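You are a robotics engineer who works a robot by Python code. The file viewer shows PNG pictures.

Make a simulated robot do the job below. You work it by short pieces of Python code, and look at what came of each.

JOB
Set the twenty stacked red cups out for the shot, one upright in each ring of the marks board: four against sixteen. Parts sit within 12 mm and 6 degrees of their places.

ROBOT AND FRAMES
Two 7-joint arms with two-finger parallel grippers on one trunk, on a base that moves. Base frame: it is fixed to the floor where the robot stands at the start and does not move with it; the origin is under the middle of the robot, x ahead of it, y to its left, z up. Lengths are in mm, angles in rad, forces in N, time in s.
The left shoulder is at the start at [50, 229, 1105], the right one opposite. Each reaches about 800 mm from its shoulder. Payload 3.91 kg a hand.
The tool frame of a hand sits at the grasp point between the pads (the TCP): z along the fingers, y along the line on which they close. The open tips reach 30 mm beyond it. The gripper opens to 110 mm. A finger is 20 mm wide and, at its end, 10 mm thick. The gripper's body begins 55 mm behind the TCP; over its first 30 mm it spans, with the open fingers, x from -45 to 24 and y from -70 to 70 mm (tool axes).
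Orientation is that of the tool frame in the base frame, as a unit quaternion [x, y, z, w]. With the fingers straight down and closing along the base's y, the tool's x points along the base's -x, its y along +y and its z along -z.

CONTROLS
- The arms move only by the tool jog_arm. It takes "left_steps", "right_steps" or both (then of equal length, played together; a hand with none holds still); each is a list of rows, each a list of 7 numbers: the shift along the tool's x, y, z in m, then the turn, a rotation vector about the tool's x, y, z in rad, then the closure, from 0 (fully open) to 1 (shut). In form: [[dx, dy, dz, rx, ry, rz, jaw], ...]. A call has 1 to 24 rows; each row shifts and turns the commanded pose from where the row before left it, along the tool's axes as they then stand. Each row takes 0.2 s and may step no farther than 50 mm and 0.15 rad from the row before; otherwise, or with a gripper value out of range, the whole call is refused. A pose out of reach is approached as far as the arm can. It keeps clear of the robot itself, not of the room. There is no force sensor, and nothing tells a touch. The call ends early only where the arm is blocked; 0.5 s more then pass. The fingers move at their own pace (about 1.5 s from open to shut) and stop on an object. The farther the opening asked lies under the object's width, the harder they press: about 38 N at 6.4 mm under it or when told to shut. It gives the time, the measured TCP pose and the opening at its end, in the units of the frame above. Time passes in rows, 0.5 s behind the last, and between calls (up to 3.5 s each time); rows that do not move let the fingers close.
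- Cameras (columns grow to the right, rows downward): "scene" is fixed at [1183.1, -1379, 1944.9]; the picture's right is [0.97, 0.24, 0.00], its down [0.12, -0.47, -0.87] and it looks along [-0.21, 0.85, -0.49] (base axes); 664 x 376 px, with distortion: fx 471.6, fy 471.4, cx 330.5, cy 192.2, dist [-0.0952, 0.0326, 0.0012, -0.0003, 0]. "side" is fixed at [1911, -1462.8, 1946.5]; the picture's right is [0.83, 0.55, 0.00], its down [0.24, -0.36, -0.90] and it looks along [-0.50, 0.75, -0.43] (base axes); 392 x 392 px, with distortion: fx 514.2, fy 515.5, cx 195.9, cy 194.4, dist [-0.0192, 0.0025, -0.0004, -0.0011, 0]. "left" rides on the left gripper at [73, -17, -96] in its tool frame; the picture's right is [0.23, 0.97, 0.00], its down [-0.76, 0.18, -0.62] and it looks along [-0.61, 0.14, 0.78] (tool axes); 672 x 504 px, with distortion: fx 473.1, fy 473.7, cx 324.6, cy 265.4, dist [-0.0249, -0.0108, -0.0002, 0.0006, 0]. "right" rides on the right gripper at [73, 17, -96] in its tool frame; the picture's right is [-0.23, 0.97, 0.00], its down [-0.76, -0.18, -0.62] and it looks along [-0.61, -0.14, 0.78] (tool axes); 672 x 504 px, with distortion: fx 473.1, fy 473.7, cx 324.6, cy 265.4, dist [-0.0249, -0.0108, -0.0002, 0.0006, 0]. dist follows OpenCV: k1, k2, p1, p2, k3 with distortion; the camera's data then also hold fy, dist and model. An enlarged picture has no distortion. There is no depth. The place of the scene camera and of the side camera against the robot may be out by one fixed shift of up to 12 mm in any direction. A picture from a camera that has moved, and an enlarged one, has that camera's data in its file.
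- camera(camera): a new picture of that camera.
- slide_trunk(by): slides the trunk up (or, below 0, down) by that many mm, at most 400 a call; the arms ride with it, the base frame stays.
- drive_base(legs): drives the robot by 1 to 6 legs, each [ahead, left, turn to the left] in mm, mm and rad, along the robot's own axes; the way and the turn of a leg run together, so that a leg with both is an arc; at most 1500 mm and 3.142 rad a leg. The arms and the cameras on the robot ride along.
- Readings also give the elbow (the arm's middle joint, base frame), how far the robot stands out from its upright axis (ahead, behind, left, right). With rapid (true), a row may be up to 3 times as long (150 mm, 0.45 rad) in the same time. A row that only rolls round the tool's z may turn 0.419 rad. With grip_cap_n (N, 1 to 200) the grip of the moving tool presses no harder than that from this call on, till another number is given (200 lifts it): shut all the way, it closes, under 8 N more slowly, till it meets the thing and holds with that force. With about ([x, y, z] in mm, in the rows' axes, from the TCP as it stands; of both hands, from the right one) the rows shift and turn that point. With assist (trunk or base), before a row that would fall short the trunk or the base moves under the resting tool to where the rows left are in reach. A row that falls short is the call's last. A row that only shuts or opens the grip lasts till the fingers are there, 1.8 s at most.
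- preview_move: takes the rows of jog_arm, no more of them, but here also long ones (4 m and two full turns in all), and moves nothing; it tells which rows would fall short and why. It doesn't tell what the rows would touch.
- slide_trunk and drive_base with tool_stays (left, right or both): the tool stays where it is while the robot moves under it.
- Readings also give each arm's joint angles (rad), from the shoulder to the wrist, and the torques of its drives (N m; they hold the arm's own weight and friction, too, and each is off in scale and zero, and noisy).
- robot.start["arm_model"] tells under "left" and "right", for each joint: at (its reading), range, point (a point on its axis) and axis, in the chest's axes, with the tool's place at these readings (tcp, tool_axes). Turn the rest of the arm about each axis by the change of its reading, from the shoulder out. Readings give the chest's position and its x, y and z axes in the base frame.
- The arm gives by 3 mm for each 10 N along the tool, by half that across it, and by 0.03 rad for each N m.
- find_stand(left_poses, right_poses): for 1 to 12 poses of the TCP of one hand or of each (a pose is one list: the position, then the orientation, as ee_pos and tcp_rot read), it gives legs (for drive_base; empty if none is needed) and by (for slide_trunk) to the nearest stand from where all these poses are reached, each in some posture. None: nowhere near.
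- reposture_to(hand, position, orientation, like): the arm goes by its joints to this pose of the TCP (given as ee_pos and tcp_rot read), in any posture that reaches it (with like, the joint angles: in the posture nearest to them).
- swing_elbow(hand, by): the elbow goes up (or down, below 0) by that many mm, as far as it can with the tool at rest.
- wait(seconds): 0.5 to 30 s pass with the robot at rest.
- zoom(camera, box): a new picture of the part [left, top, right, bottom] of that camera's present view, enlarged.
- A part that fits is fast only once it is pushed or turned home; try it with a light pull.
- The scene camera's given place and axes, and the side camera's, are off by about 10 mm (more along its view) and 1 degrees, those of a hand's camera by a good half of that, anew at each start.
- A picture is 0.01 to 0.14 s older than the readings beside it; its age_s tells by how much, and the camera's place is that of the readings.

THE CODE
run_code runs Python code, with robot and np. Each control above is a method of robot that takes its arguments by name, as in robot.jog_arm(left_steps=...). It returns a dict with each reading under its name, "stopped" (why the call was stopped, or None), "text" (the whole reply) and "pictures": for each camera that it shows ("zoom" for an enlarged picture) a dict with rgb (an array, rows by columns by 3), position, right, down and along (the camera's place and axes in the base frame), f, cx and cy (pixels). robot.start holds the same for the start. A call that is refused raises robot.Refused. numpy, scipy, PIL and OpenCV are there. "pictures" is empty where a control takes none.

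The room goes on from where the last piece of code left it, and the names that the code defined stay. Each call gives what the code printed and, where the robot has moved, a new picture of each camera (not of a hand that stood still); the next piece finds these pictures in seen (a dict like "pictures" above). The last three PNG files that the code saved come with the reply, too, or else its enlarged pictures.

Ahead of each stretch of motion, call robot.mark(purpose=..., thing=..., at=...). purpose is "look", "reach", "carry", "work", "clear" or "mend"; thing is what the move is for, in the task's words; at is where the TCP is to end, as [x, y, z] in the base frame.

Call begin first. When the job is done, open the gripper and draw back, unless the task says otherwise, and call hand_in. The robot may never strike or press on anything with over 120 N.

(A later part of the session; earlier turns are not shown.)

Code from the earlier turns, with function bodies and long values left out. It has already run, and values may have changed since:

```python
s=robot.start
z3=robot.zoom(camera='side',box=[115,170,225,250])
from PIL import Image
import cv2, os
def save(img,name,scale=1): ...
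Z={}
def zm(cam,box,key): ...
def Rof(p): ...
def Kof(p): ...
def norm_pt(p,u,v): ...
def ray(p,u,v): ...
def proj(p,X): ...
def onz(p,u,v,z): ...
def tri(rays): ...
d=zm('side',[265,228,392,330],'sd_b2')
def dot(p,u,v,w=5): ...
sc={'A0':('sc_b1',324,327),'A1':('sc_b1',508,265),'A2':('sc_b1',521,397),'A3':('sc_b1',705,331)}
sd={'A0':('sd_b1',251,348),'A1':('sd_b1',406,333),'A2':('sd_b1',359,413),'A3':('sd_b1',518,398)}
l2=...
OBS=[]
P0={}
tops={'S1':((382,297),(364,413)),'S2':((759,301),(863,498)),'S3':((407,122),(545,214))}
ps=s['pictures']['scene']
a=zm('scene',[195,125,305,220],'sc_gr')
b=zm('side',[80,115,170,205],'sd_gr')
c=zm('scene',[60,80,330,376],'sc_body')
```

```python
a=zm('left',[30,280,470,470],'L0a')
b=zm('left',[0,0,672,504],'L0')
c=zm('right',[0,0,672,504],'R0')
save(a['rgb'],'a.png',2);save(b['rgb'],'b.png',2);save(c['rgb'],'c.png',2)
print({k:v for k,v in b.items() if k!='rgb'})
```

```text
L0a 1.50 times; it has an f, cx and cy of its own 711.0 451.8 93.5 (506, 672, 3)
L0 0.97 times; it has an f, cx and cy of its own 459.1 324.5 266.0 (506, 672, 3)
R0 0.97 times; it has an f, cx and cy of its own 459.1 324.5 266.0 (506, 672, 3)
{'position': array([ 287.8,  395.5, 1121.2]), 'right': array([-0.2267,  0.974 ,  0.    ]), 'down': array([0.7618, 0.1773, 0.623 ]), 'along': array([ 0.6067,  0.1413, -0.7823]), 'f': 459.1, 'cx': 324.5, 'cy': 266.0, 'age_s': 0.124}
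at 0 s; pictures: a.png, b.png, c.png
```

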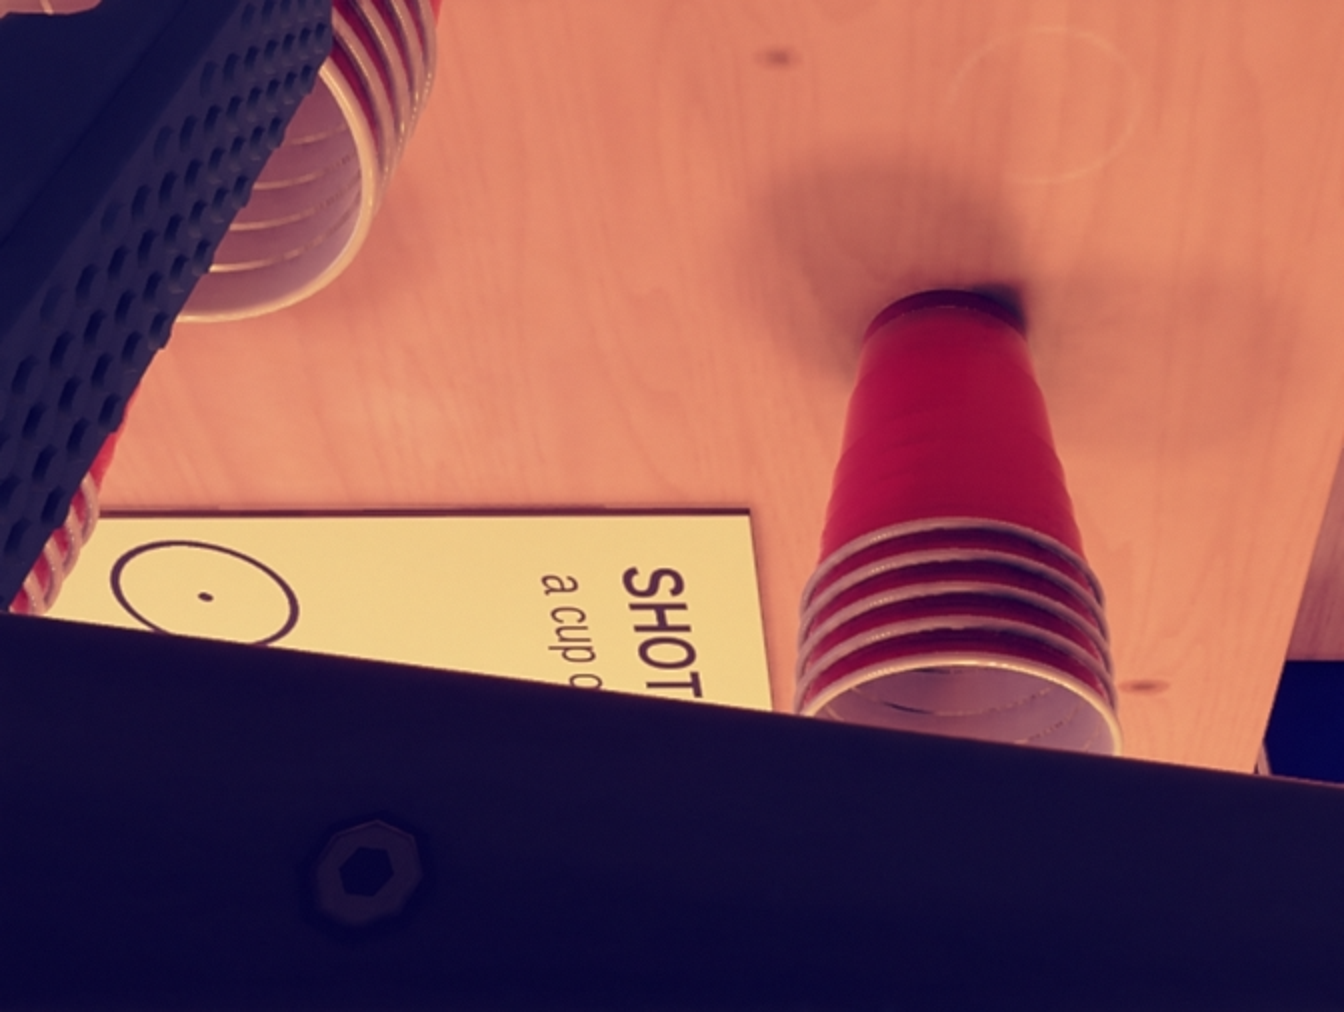

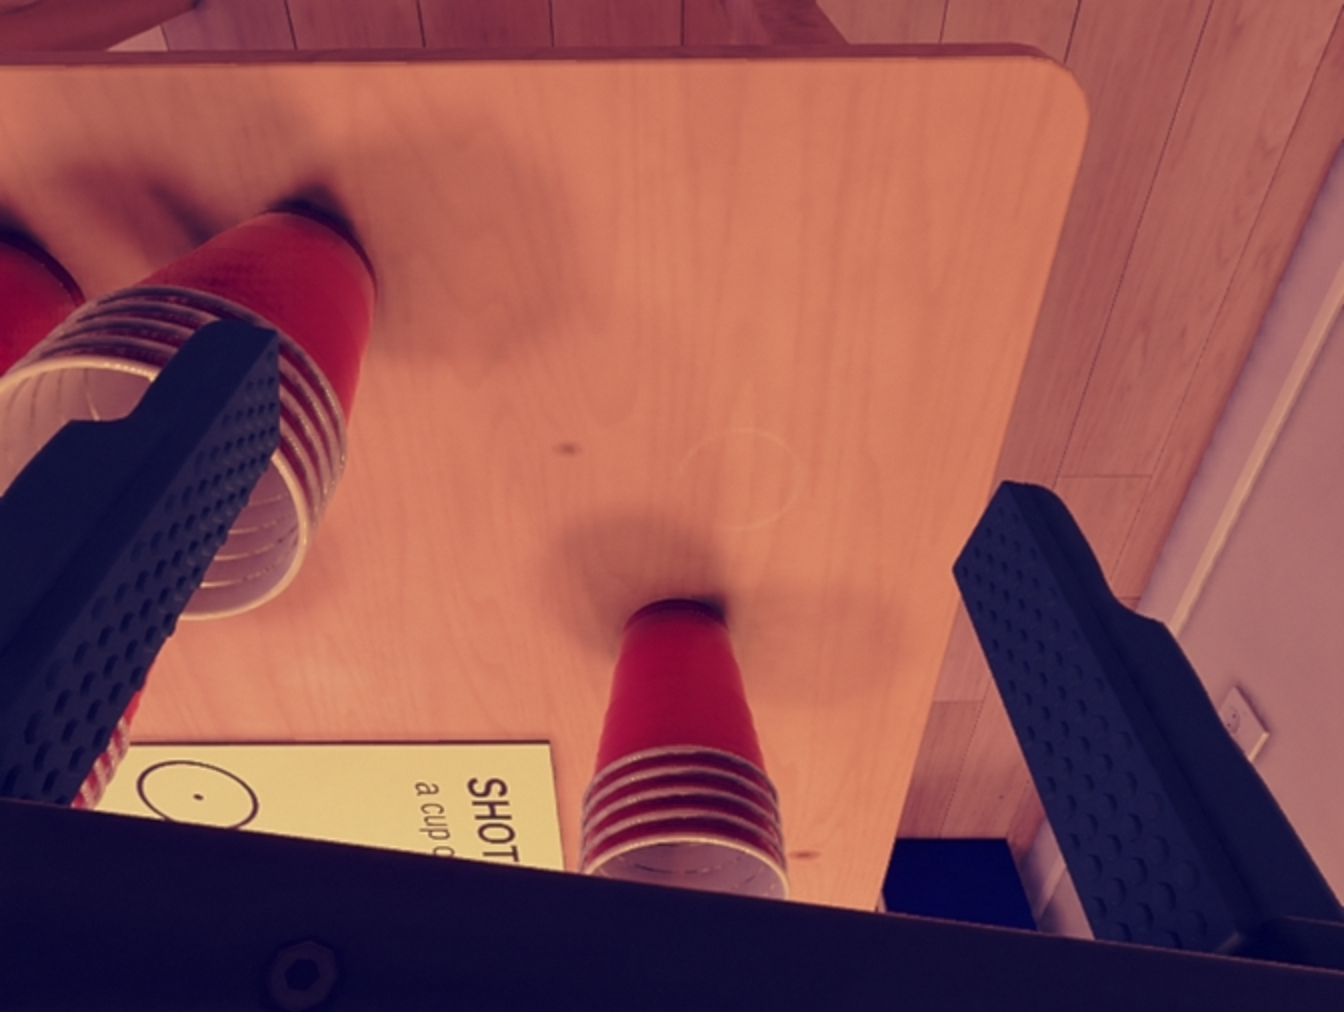

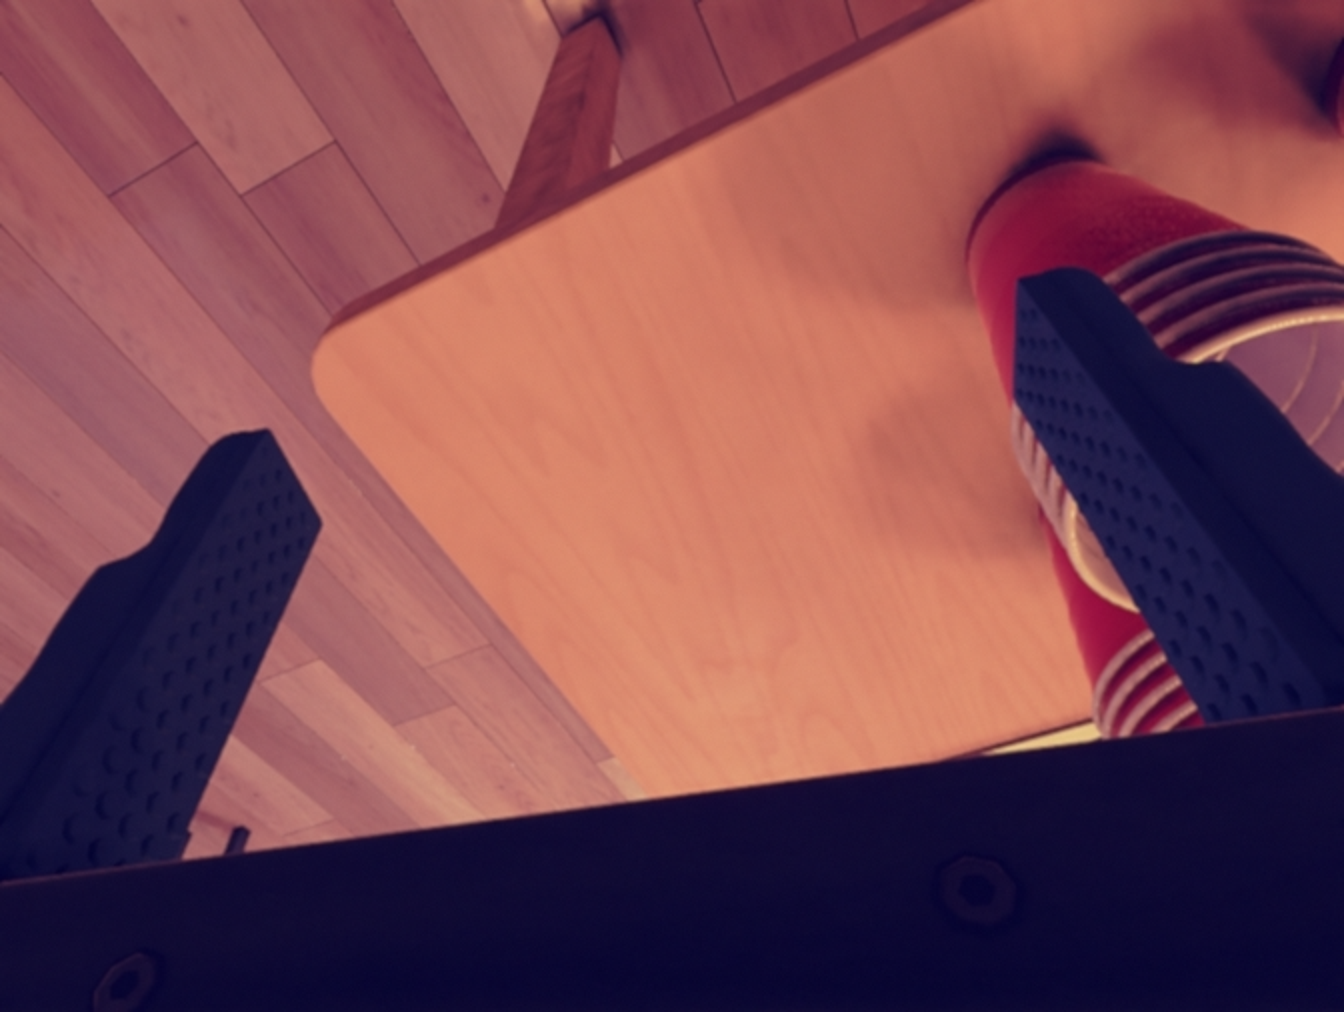

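```python
a=zm('scene',[200,150,310,212],'sc_f1')
a2=zm('scene',[195,165,305,227],'sc_f2')
b=zm('side',[110,120,175,185],'sd_f1')
c=zm('side',[70,145,135,210],'sd_f2')
def crop(p,box,sc):
    im=Image.fromarray(p['rgb'].astype(np.uint8)).crop(box); return np.array(im.resize((im.width*sc,im.height*sc),Image.BICUBIC))
def gam(x,g=0.6): return (255*(x/255.)**g).astype(np.uint8)
save(gam(crop(a,(230,0,400,130),6)),'a.png')
save(gam(crop(a2,(90,180,290,330),6)),'b.png')
save(gam(np.hstack([crop(b,(140,150,320,280),4),crop(c,(100,200,300,330),4)])),'c.png')
```

```text
sc_f1 5.98 times; it has an f, cx and cy of its own 2819.9 786.6 256.1 (377, 664, 3)
sc_f2 5.98 times; it has an f, cx and cy of its own 2819.9 816.6 165.7 (377, 664, 3)
sd_f1 6.03 times; it has an f, cx and cy of its own 3101.0 518.1 447.8 (392, 392, 3)
sd_f2 6.02 times; it has an f, cx and cy of its own 3097.1 758.7 297.5 (392, 392, 3)
at 0 s; pictures: a.png, b.png, c.png
```

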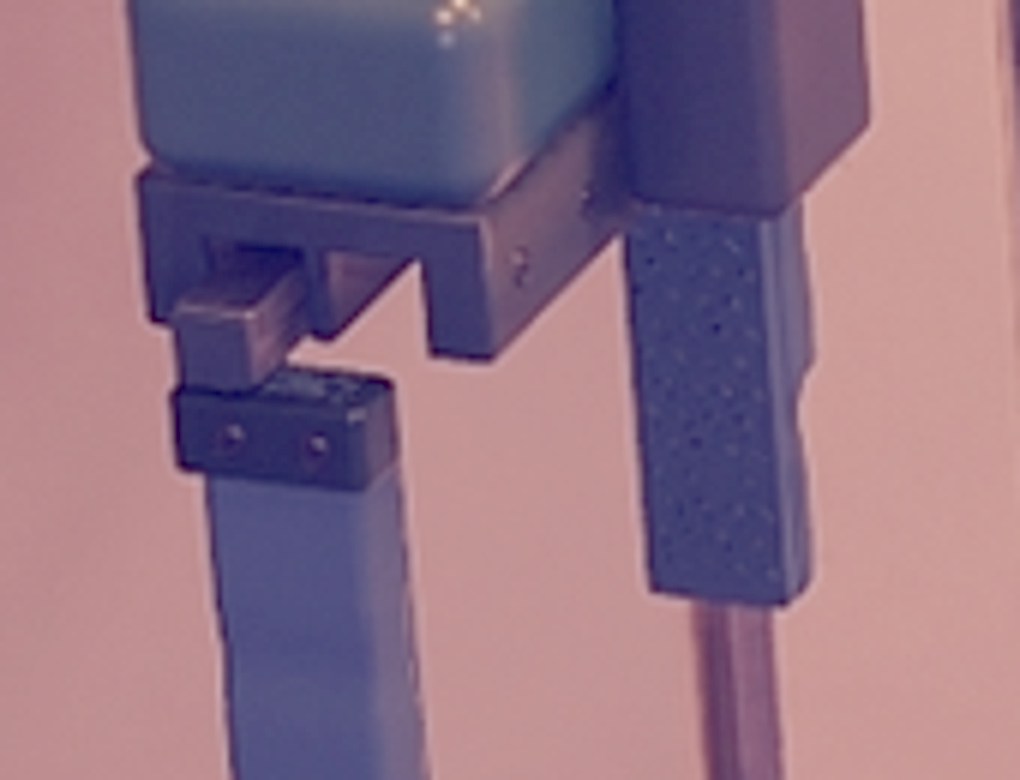

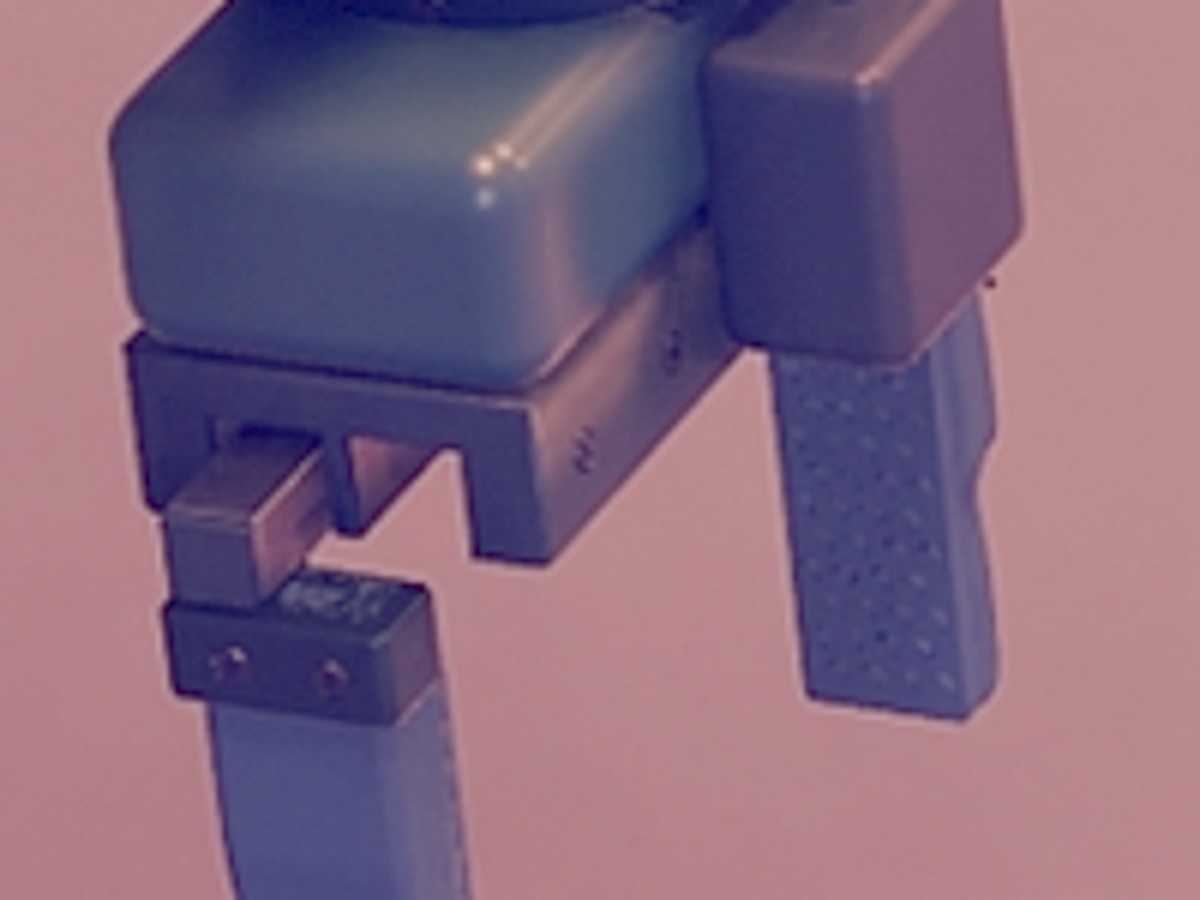

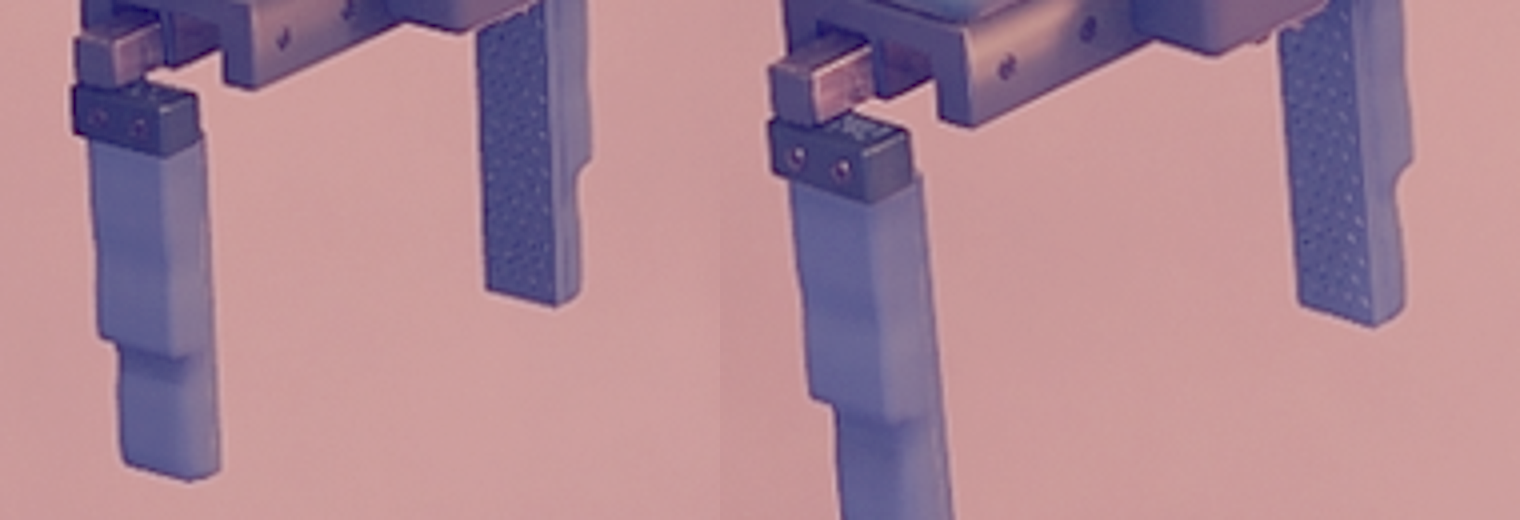

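```python
from scipy.spatial.transform import Rotation as Rot
from scipy.optimize import least_squares
from scipy.ndimage import map_coordinates, gaussian_filter
def toolpt(r,h,pt):
    return np.array(r[h+'_ee_pos'])+Rot.from_quat(r[h+'_tcp_rot']).apply(pt)
CAL={c:np.zeros(6) for c in('scene','side','left','right')}
def cor(p,cam,d=None):
    d=CAL[cam] if d is None else d
    R=Rof(p); q=dict(p); R2=Rot.from_rotvec(d[:3]).as_matrix()@R
    q['right'],q['down'],q['along']=R2; q['position']=np.array(p['position'])+R.T@d[3:]
    return q
KN=[] # known 3D points (cam,pic,X,u,v,sig)
def px(u,v,sc,o=(0,0)): return (o[0]+(u+.5)/sc-.5,o[1]+(v+.5)/sc-.5)
for cam,z,h,o,scl,pts in[('scene','sc_f1','left',(230,0),6,[(649,594),(786,606)]),('scene','sc_f2','right',(90,180),6,[(806,700),(966,722)]),
   ('side','sd_f1','left',(140,150),4,[(486,290),(556,307)]),('side','sd_f2','right',(100,200),4,[(579,305),(654,328)])]:
    for x,uv in zip((10,-10),pts): KN.append((cam,Z[z],toolpt(s,h,[x,55,30]),*px(*uv,scl,o),1.5))
# finger corners in hand cams: kept in the tool frame
FT=[]
for h,z,pts in[('left','L0',[(277,331),(279,442),(1004,482),(954,570)]),('right','R0',[(268,430),(322,524),(1019,279),(1013,397)])]:
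    for (x,y),uv in zip([(10,-55),(-10,-55),(10,55),(-10,55)],pts): FT.append((h,[x,y,30],Z[z],px(*uv,2)))
CAMPOS={'left':np.array([73,-17,-96.]),'right':np.array([73,17,-96.])}
def toolcam(h,p,r):
    # picture p expressed in the tool frame
    Rt=Rot.from_quat(r[h+'_tcp_rot']).as_matrix(); q=dict(p)
    q['right'],q['down'],q['along']=Rof(p)@Rt
    q['position']=Rt.T@(np.array(p['position'])-r[h+'_ee_pos']); return q
for h,z in(('left','L0'),('right','R0')):
    q=toolcam(h,Z[z],s); print(h,q['position'].round(2),np.round([q['right'],q['down'],q['along']],4))
for h,X,p,uv in FT: print(h,X,np.round(uv,1),proj(toolcam(h,p,s),X).round(1))
```

```text
left [ 71.76 -17.64 -95.5 ] [[ 0.2287  0.9735 -0.    ]
 [-0.7615  0.1788 -0.623 ]
 [-0.6065  0.1425  0.7822]]
right [ 72.9  17.1 -96.6] [[-0.2275  0.9738 -0.    ]
 [-0.761  -0.1779 -0.6239]
 [-0.6075 -0.1419  0.7815]]
left [10, -55, 30] [138.2 165.2] [[146.6 132.7]]
left [-10, -55, 30] [139.2 220.8] [[147.  193.2]]
left [10, 55, 30] [501.8 240.8] [[502.5 208.9]]
left [-10, 55, 30] [476.8 284.8] [[475.5 257.5]]
right [10, -55, 30] [133.8 214.8] [[150.4 209. ]]
right [-10, -55, 30] [160.8 261.8] [[176.7 257.2]]
right [10, 55, 30] [509.2 139.2] [[502.9 134.1]]
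right [-10, 55, 30] [506.2 198.2] [[502.4 193.8]]
at 0 s; pictures: none, as the robot has not moved
```

```python
def nomcam(h,p):
    sg=1 if h=='left' else -1
    q=dict(p); q['position']=CAMPOS[h].copy()
    q['right']=np.array([0.2275*sg,0.9738,0]);q['down']=np.array([-0.7612,0.178*sg,-0.6236]);q['along']=np.array([-0.6072,0.142*sg,0.7818]); return q
# extra shared points
OBS=[o for o in OBS if o[2][0] in'AB']
def add(cam,z,name,u,v,sc=2,o=(0,0),refine=0):
    u,v=px(u,v,sc,o)
    if refine: u,v=dot(Z[z],u,v,refine)
    OBS.append((cam,Z[z],name,u,v))
add('left','L0a','A0',205,597,refine=5)
add('left','L0a','C_tl',750,515); add('scene','sc_b1','C_tl',211,42); add('side','sd_b1','C_tl',290,165)
add('scene','sc_b1','C_bl',205,678); add('side','sd_b1','C_bl',33,536)
add('scene','sc_b2','C_tr',873,814-754); add('side','sd_b2','C_tr',1532-784,228)
add('scene','sc_b2','C_br',1235,1444-754); add('side','sd_b2','C_br',1509-784,628)
add('left','L0a','K1',1143,686); add('scene','sc_st2','K1',1247,410); add('side','sd_b1','K1',541,92)
names=sorted({o[2] for o in OBS})
init={}
for n in names:
    o=[o for o in OBS if o[2]==n][0]; init[n]=onz(o[1],o[3],o[4],748)[:2]
CIRC=[] # (cam,pic,stackname,level,pts)
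def circ_res(p,C,r,pts):
    # signed pixel distance of pts from projected horizontal circle
    out=[]
    R=Rof(p); o=np.array(p['position'])
    n=np.c_[(pts[:,0]-p['cx'])/p['f'],(pts[:,1]-p['cy'])/p['f'],np.ones(len(pts))]
    def g(n):
        d=n@R; X=o+d*((C[2]-o[2])/d[:,2])[:,None]; return np.hypot(X[:,0]-C[0],X[:,1]-C[1])-r
    g0=g(n); e=1e-4
    gx=(g(n+[e,0,0])-g0)/e; gy=(g(n+[0,e,0])-g0)/e
    return g0/np.hypot(gx,gy)*p['f']
STK={'S1':[525,159.],'S2':[661,191.],'S3':[490,280.],'S4':[668,478.]}
G=dict(zb=748.,th=4.,H=118.,pitch=11.,R=45.)
cams=list(CAL)
def BA(verbose=True):
    global G
    names=sorted({o[2] for o in OBS}); sn=sorted(STK)
    for n in names:
        if n not in init:
            o=[o for o in OBS if o[2]==n][0]; init[n]=onz(cor(o[1],o[0]),o[3],o[4],G['zb'])[:2]
    gk=list(G)
    x0=np.concatenate([CAL[c] for c in cams]+[[G[k] for k in gk]]+[init[n] for n in names]+[STK[n] for n in sn])
    def unpack(x):
        D={c:x[6*i:6*i+6] for i,c in enumerate(cams)}; k=24
        g=dict(zip(gk,x[k:k+len(gk)]));k+=len(gk)
        P={n:x[k+2*i:k+2*i+2] for i,n in enumerate(names)};k+=2*len(names)
        S={n:x[k+2*i:k+2*i+2] for i,n in enumerate(sn)}
        return D,g,P,S
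    def res(x,parts=False):
        D,g,P,S=unpack(x); cache={}
        def C(p,cam):
            if id(p) not in cache: cache[id(p)]=cor(p,cam,D[cam])
            return cache[id(p)]
        r={}
        r['prior']=np.concatenate([D[c]/([.015]*3+[14]*3 if c in('scene','side') else [.008]*3+[5]*3) for c in cams]+[[(g['th']-4)/2,(g['H']-118)/10,(g['pitch']-11)/3,(g['R']-45)/5]])
        r['obs']=np.concatenate([(proj(C(p,cam),[*P[n],g['zb']-(g['th'] if n[0]=='K' else 0)])[0]-[u,v])/((0.4 if n[0] in'AB' else 1.0)*(1 if cam in('scene','side') else 3)) for cam,p,n,u,v in OBS])
        r['kn']=np.concatenate([(proj(C(p,cam),X)[0]-[u,v])/sg for cam,p,X,u,v,sg in KN])
        r['ft']=np.concatenate([(proj(cor(nomcam(h,p),h,D[h]),X)[0]-uv)/1.0 for h,X,p,uv in FT])
        if CIRC: r['circ']=np.concatenate([circ_res(C(p,cam),[*S[n],g['zb']-g['th']+g['H']+lv*g['pitch']],g['R'],pts)/((0.5 if cam in('scene','side') else 1.5)*np.sqrt(len(pts)/4)) for cam,p,n,lv,pts in CIRC])
        r['s']=np.concatenate([(S[n]-STK[n])/100 for n in sn])
        return r if parts else np.concatenate(list(r.values()))
    sol=least_squares(res,x0,x_scale='jac',loss='soft_l1',f_scale=2)
    D,g,P,S=unpack(sol.x)
    for c in cams: CAL[c]=D[c].copy()
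    G=g; init.update(P); STK.update(S)
    if verbose:
        for k,v in res(sol.x,True).items(): print(k,len(v),np.sqrt(np.mean(v**2)).round(2),np.abs(v).max().round(2))
        for c in cams: print(c,np.degrees(D[c][:3]).round(2),D[c][3:].round(1))
        cov=np.linalg.pinv(sol.jac.T@sol.jac); sd=np.sqrt(np.diag(cov))
        print({k:(round(v,2),round(sd[24+i],2)) for i,(k,v) in enumerate(g.items())})
        print({k:v.round(1) for k,v in S.items()})
    return res(sol.x,True)
r=BA()
print({k:v.round(1) for k,v in init.items()})
print(r['kn'].round(1),r['ft'].round(1))
```

```text
prior 28 0.65 1.92
obs 106 0.17 0.63
kn 16 0.33 0.61
ft 16 1.39 2.13
s 8 0.0 0.0
scene [-0.62  0.64  0.62] [9.2 5.1 2.1]
side [-0.06  0.35  0.11] [ 3.7 -0.5 -5.4]
left [0.17 0.1  0.17] [ 0.6 -9.6  4. ]
right [ 0.32 -0.37  0.4 ] [ 1.2 -3.   7.8]
{'zb': (np.float64(743.94), np.float64(1.91)), 'th': (np.float64(4.41), np.float64(1.32)), 'H': (np.float64(118.0), np.float64(10.0)), 'pitch': (np.float64(11.0), np.float64(3.0)), 'R': (np.float64(45.0), np.float64(5.0))}
{'S1': array([525., 159.]), 'S2': array([661., 191.]), 'S3': array([490., 280.]), 'S4': array([668., 478.])}
{'A0': array([860.1, 218.7]), 'A1': array([932.6, 288.1]), 'A2': array([956.5, 190.7]), 'A3': array([1029.,  260.]), 'B0': array([1177. ,  399.7]), 'B1': array([1224.8,  205. ]), 'B10': array([1489.2,  218.2]), 'B11': array([1490.1,  579.6]), 'B12': array([1514. ,  482.3]), 'B13': array([1537.9,  385. ]), 'B14': array([1561.7,  287.6]), 'B15': array([1585.5,  190.3]), 'B2': array([1273. ,  371.6]), 'B3': array([1296.8,  274.4]), 'B4': array([1345.5,  440.9]), 'B5': array([1369.3,  343.8]), 'B6': array([1393.2,  246.4]), 'B7': array([1417.6,  510.2]), 'B8': array([1441.5,  412.9]), 'B9': array([1465.3,  315.5]), 'C_bl': array([866.5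, -28.2]), 'C_br': array([1643. ,  163.4]), 'C_tl': array([752.2, 438.5]), 'C_tr': array([1529.7,  628.9]), 'K1': array([839.5, 639.4])}
[-0.3 -0.5  0.4  0.1 -0.2  0.   0.5  0.3 -0.6 -0.4  0.  -0.1 -0.3  0.1
  0.4  0.4] [ 0.1 -1.2  0.3  2.1  0.8 -1.9 -1.7  1.2 -0.4 -1.5  1.4  2.  -0.9 -1.9
  0.3  2. ]
at 0 s; pictures: none, as the robot has not moved
```

```python
FT=[(h,[np.sign(X[0])*9.4,X[1],X[2]],p,uv) for h,X,p,uv in FT]
Z['sd_st2']=robot.zoom(camera='side',box=[172,165,238,231])['pictures']['zoom']
for k,(a,b) in tops.items():
    X,e=tri([ray(cor(Z['sc_st1'],'scene'),*px(*a,2)),ray(cor(Z['sd_st1'],'side'),*px(*b,3))]);print(k,X.round(1),np.round(e,1));STK[k]=X[:2]
X,e=tri([ray(cor(Z['sc_st2'],'scene'),699/2,173/2),ray(cor(z3['pictures']['zoom'],'side'),317,108)]);print(X,e);STK['S4']=X[:2]
def circ(C,r,a): return np.c_[C[0]+r*np.cos(a),C[1]+r*np.sin(a),np.full(len(a),C[2])]
def overlay(p,curves,sc=2,pts=None,g=1):
    im=np.array(Image.fromarray(gam(p['rgb'],g)).resize((p['rgb'].shape[1]*sc,p['rgb'].shape[0]*sc),Image.BICUBIC))
    for X in curves:
        for u,v in proj(p,X): 
            if abs(u)<1e4 and abs(v)<1e4: cv2.circle(im,(int(round((u+.5)*sc-.5)),int(round((v+.5)*sc-.5))),1,(0,255,0),-1)
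    if pts is not None:
        for u,v in pts: cv2.circle(im,(int(round((u+.5)*sc-.5)),int(round((v+.5)*sc-.5))),2,(0,200,255),-1)
    return im
A=np.linspace(0,2*np.pi,40,endpoint=False)
G['H']=X[2]-44-740
save(overlay(cor(Z['sd_st1'],'side'),[circ([*STK[n],X[2]-11*l],45,A) for n in STK for l in (0,4)],3),'a.png')
save(overlay(cor(Z['L0'],'left'),[circ([*STK[n],X[2]-11*l],45,A) for n in STK for l in (0,4)],2),'b.png')
save(overlay(cor(Z['R0'],'right'),[circ([*STK[n],X[2]-11*l],45,A) for n in STK for l in (0,4)],2),'c.png')
```

```text
S1 [510.1 163.5 898.6] [0.2 0.2]
S2 [645.7 198.2 897.6] [0. 0.]
S3 [470.8 288.2 897.6] [0.1 0.1]
[644.73147926 496.17775177 898.35229245] [np.float64(0.3062264604382664), np.float64(0.3062264604383321)]
at 0 s; pictures: a.png, b.png, c.png
```

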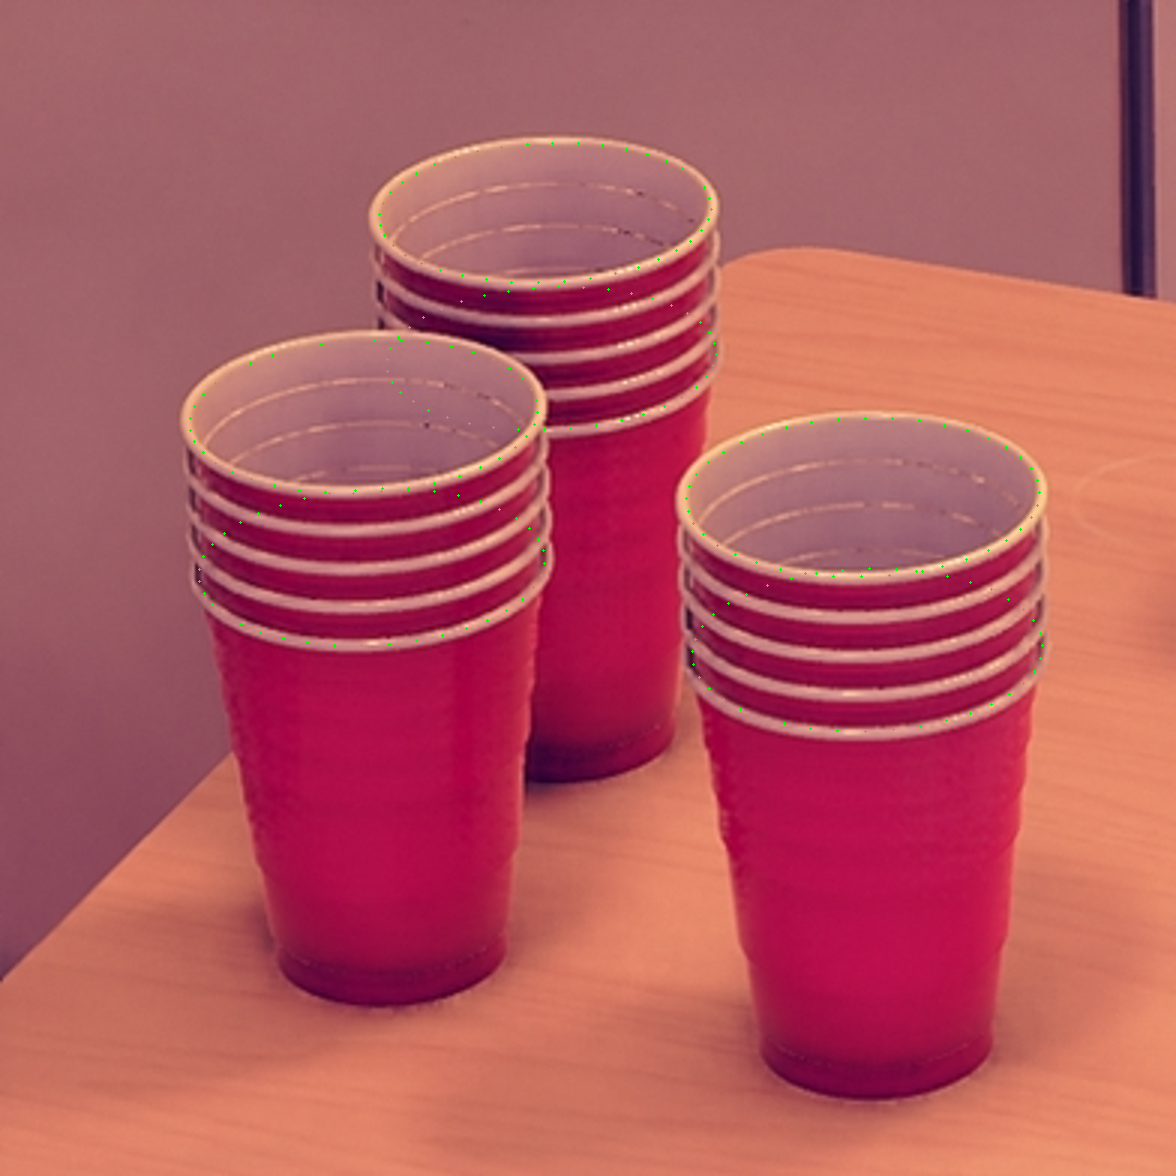

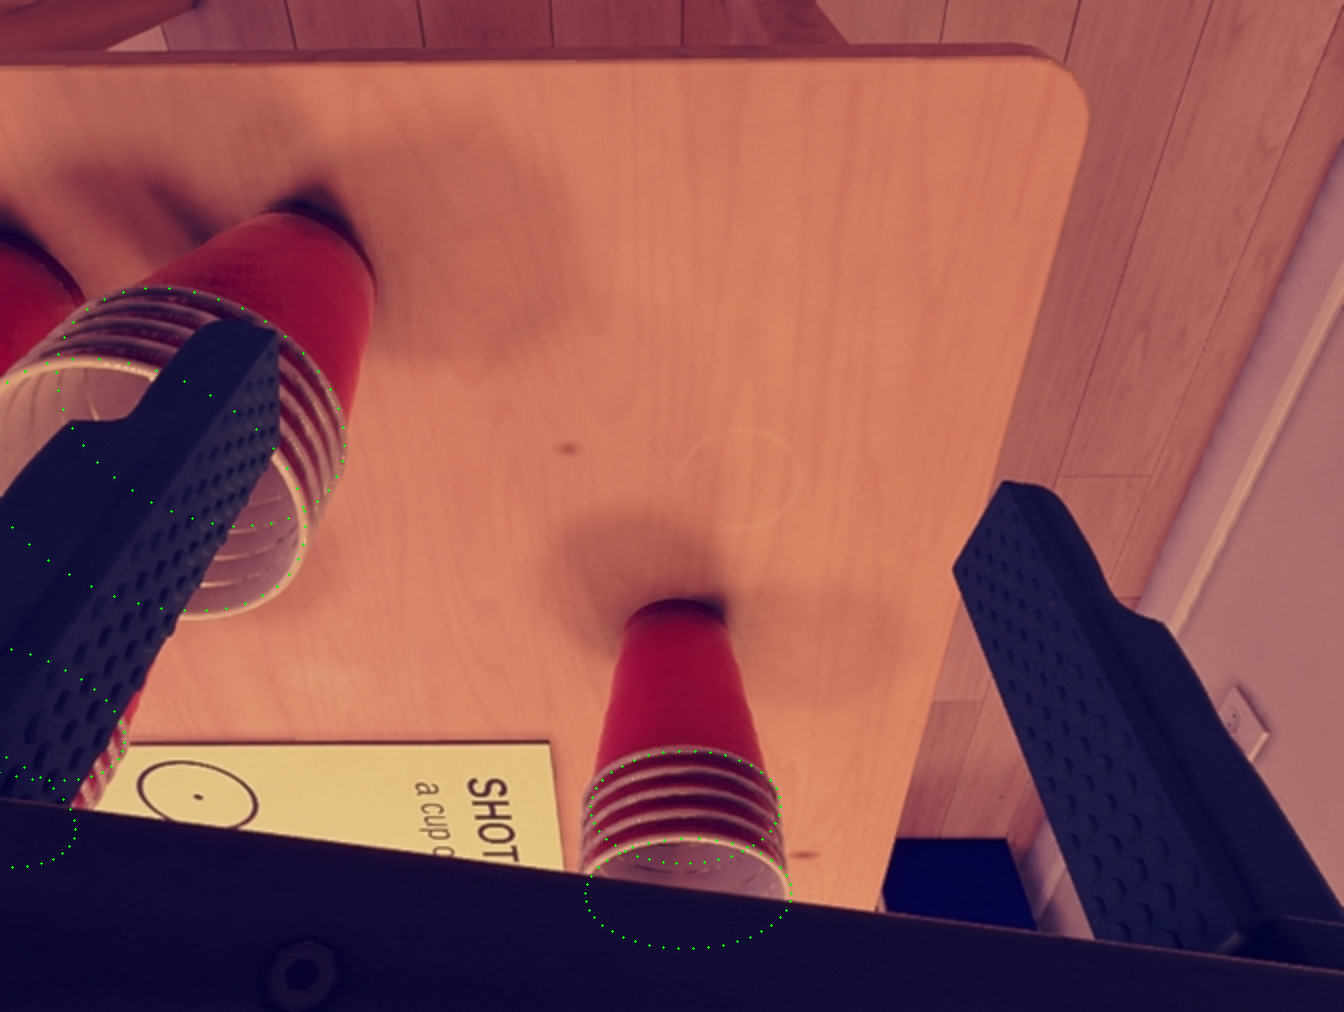

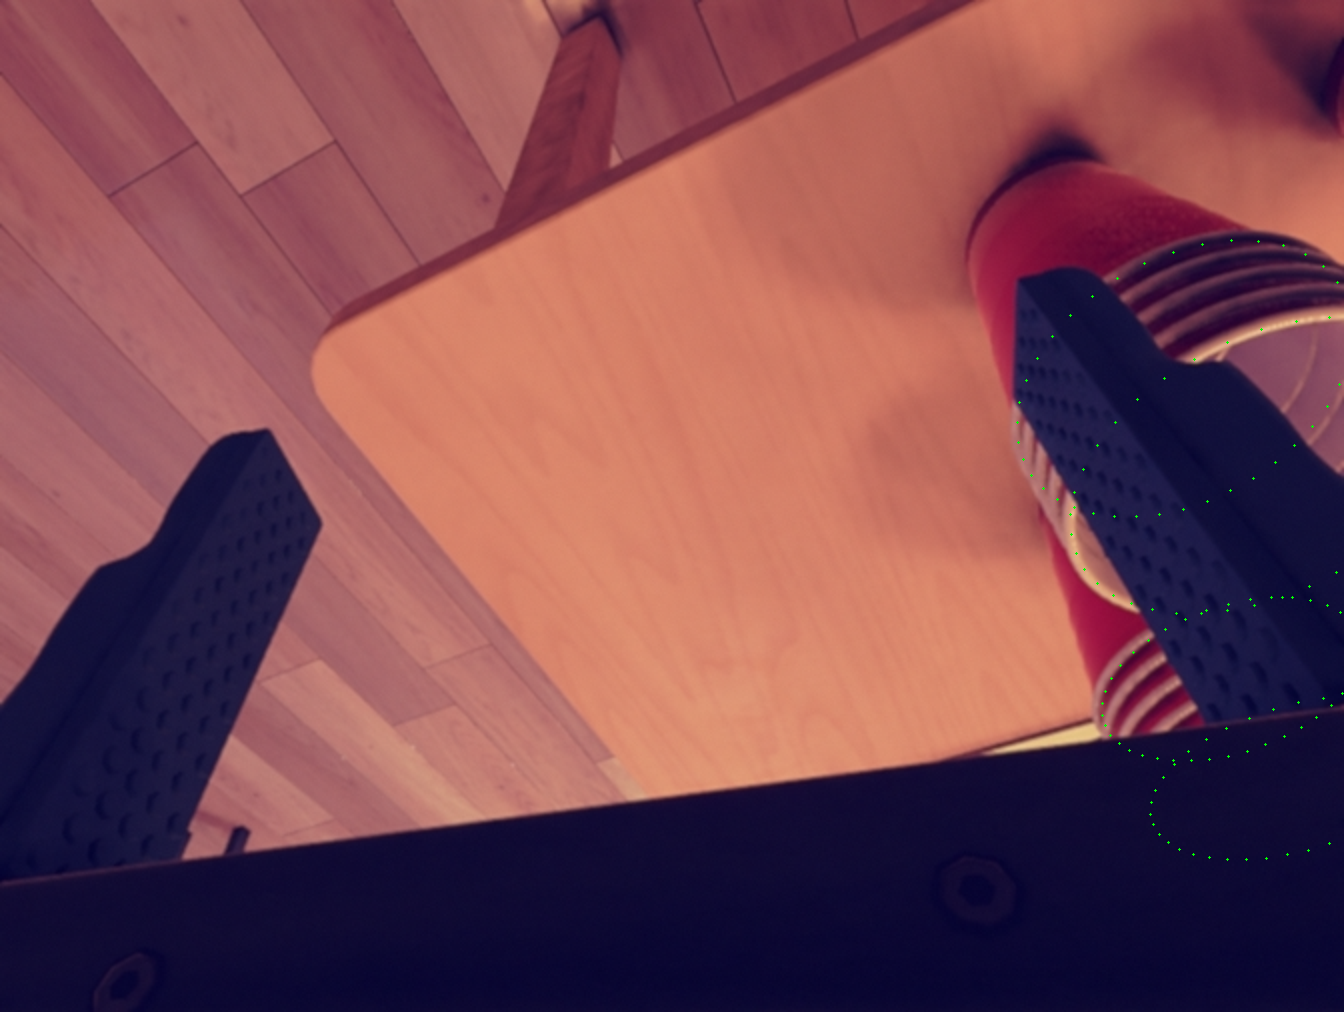

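```python
def ridge(p,C,r,angs,w_mm=3.5,mincon=12):
    g=gaussian_filter(p['rgb'].astype(float)[...,1:].mean(2),0.7)
    out=[]
    for a in angs:
        X=circ(C,r,np.array([a,a+1e-3])); uv=proj(p,X); t=uv[1]-uv[0]; t/=np.linalg.norm(t); n=np.array([-t[1],t[0]])
        sc_=p['f']/((X[0]-p['position'])@np.array(p['along'])); w=w_mm*sc_
        ts=np.linspace(-w,w,41); q=uv[0]+ts[:,None]*n
        if q.min()<1 or q[:,0].max()>g.shape[1]-2 or q[:,1].max()>g.shape[0]-2: continue
        v=map_coordinates(g,[q[:,1],q[:,0]],order=1); k=np.argmax(v)
        if k<5 or k>35: continue
        lo,hi=v[:k].min(),v[k:].min()
        if v[k]-max(lo,hi)<mincon: continue
        # midpoint of half-height crossings
        i=k
        while v[i]>(v[k]+lo)/2: i-=1
        j=k
        while v[j]>(v[k]+hi)/2: j+=1
        t1=np.interp((v[k]+lo)/2,[v[i],v[i+1]],[ts[i],ts[i+1]]); t2=np.interp((v[k]+hi)/2,[v[j],v[j-1]],[ts[j],ts[j-1]])
        out.append(uv[0]+n*(t1+t2)/2)
    return np.array(out).reshape(-1,2)
G['H']=114.5
def trace_stacks():
    out=[]
    for cam,z,ns,top in[('scene','sc_st1',['S1','S2'],['S3']),('scene','sc_st2',['S4'],[]),('side','sd_st1',['S1','S2'],['S3']),('side','sd_st2',['S4'],[]),('left','L0',['S3','S4'],[]),('right','R0',['S1','S2'],[])]:
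        p=cor(Z[z],cam)
        for n in ns+top:
            a0=np.arctan2(*(p['position'][:2]-STK[n])[::-1])
            for lv in (range(5) if n in ns else [4]):
                C=[*STK[n],G['zb']-G['th']+G['H']+lv*G['pitch']]
                an=a0+(np.linspace(-np.pi,np.pi,48) if lv==4 else np.linspace(-1.1,1.1,16))
                pts=ridge(p,C,G['R'],an,w_mm=3.5 if cam in('scene','side') else 2.8)
                if len(pts)>3:
                    e=circ_res(p,C,G['R'],pts); pts=pts[np.abs(e-np.median(e))<2.5]
                    out.append((cam,Z[z],n,lv,pts))
    return out
for it in range(2):
    CIRC=trace_stacks(); r=BA(it==1)
for cam,p,n,lv,pts in CIRC: 
    e=circ_res(cor(p,cam),[*STK[n],G['zb']-G['th']+G['H']+lv*G['pitch']],G['R'],pts); print(cam,n,lv,len(pts),e.mean().round(2),e.std().round(2),end=' | ')
U=init['C_br']-init['C_bl']+init['C_tr']-init['C_tl']; U/=np.linalg.norm(U); V=np.array([-U[1],U[0]]); TH=np.arctan2(U[1],U[0]); print(np.degrees(TH))
a=zm('scene',[215,180,605,376],'sc_tab'); b=zm('side',[0,150,240,390],'sd_body')
save(a['rgb'],'a.png',2); save(gam(b['rgb']),'b.png',3)
c=zm('scene',[60,190,300,376],'sc_legs'); save(gam(c['rgb']),'c.png',2)
```

```text
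prior 28 0.72 1.95
obs 106 0.17 0.58
kn 16 0.39 0.73
ft 16 0.39 0.69
circ 964 0.16 0.83
s 8 0.0 0.0
scene [-0.47  0.65  0.63] [10.5  0.  -1.9]
side [0.06 0.45 0.08] [  8.3  -5.2 -10.8]
left [0.24 0.09 0.15] [ 0.5 -9.7  4.2]
right [ 0.52 -0.41  0.36] [ 1.2 -3.5  8. ]
{'zb': (np.float64(743.67), np.float64(1.16)), 'th': (np.float64(4.75), np.float64(1.27)), 'H': (np.float64(115.59), np.float64(1.36)), 'pitch': (np.float64(11.12), np.float64(0.05)), 'R': (np.float64(46.19), np.float64(0.13))}
{'S1': array([509.9, 163.8]), 'S2': array([646.6, 197.3]), 'S3': array([471.8, 286.8]), 'S4': array([645.3, 494.7])}
scene S1 0 16 -0.06 0.08 | scene S1 1 16 0.02 0.06 | scene S1 2 16 0.06 0.07 | scene S1 3 16 0.12 0.07 | scene S1 4 48 -0.03 0.33 | scene S2 0 15 -0.09 0.12 | scene S2 1 16 0.04 0.12 | scene S2 2 16 0.06 0.07 | scene S2 3 16 0.1 0.07 | scene S2 4 48 -0.11 0.3 | scene S3 4 48 -0.12 0.22 | scene S4 0 15 -0.1 0.09 | scene S4 1 16 -0.04 0.13 | scene S4 2 16 0.04 0.09 | scene S4 3 16 0.12 0.08 | scene S4 4 47 -0.12 0.24 | side S1 0 16 -0.05 0.08 | side S1 1 16 -0.02 0.08 | side S1 2 16 0.02 0.07 | side S1 3 16 0.08 0.07 | side S1 4 48 0.04 0.22 | side S2 0 16 -0.08 0.09 | side S2 1 16 0.02 0.08 | side S2 2 16 0.11 0.06 | side S2 3 16 0.14 0.09 | side S2 4 48 0.01 0.22 | side S3 4 48 0.01 0.22 | side S4 0 16 -0.1 0.09 | side S4 1 16 -0.02 0.08 | side S4 2 16 0.07 0.08 | side S4 3 16 0.17 0.08 | side S4 4 48 -0.02 0.22 | left S3 0 11 -0.08 0.28 | left S3 1 10 -0.02 0.35 | left S3 2 9 0.12 0.18 | left S3 3 10 0.48 0.44 | left S3 4 22 -0.64 1.03 | left S4 0 13 0.03 0.22 | left S4 1 15 0.22 0.26 | left S4 2 15 0.33 0.18 | left S4 3 13 0.38 0.21 | left S4 4 17 -0.34 0.5 | right S1 0 6 0.06 0.42 | right S1 1 9 0.41 0.59 | right S1 2 9 0.45 0.61 | right S1 3 9 0.47 0.69 | right S1 4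 14 -0.78 0.89 | right S2 0 6 -0.15 0.15 | right S2 1 6 -0.0 0.07 | right S2 2 5 0.15 0.06 | 13.84153723336969
sc_tab 1.64 times; it has an f, cx and cy of its own 775.3 193.3 41.4 (377, 664, 3)
sd_body 1.63 times; it has an f, cx and cy of its own 836.5 319.8 72.4 (392, 392, 3)
sc_legs 1.95 times; it has an f, cx and cy of its own 917.5 635.5 4.8 (377, 664, 3)
at 0 s; pictures: a.png, b.png, c.png
```

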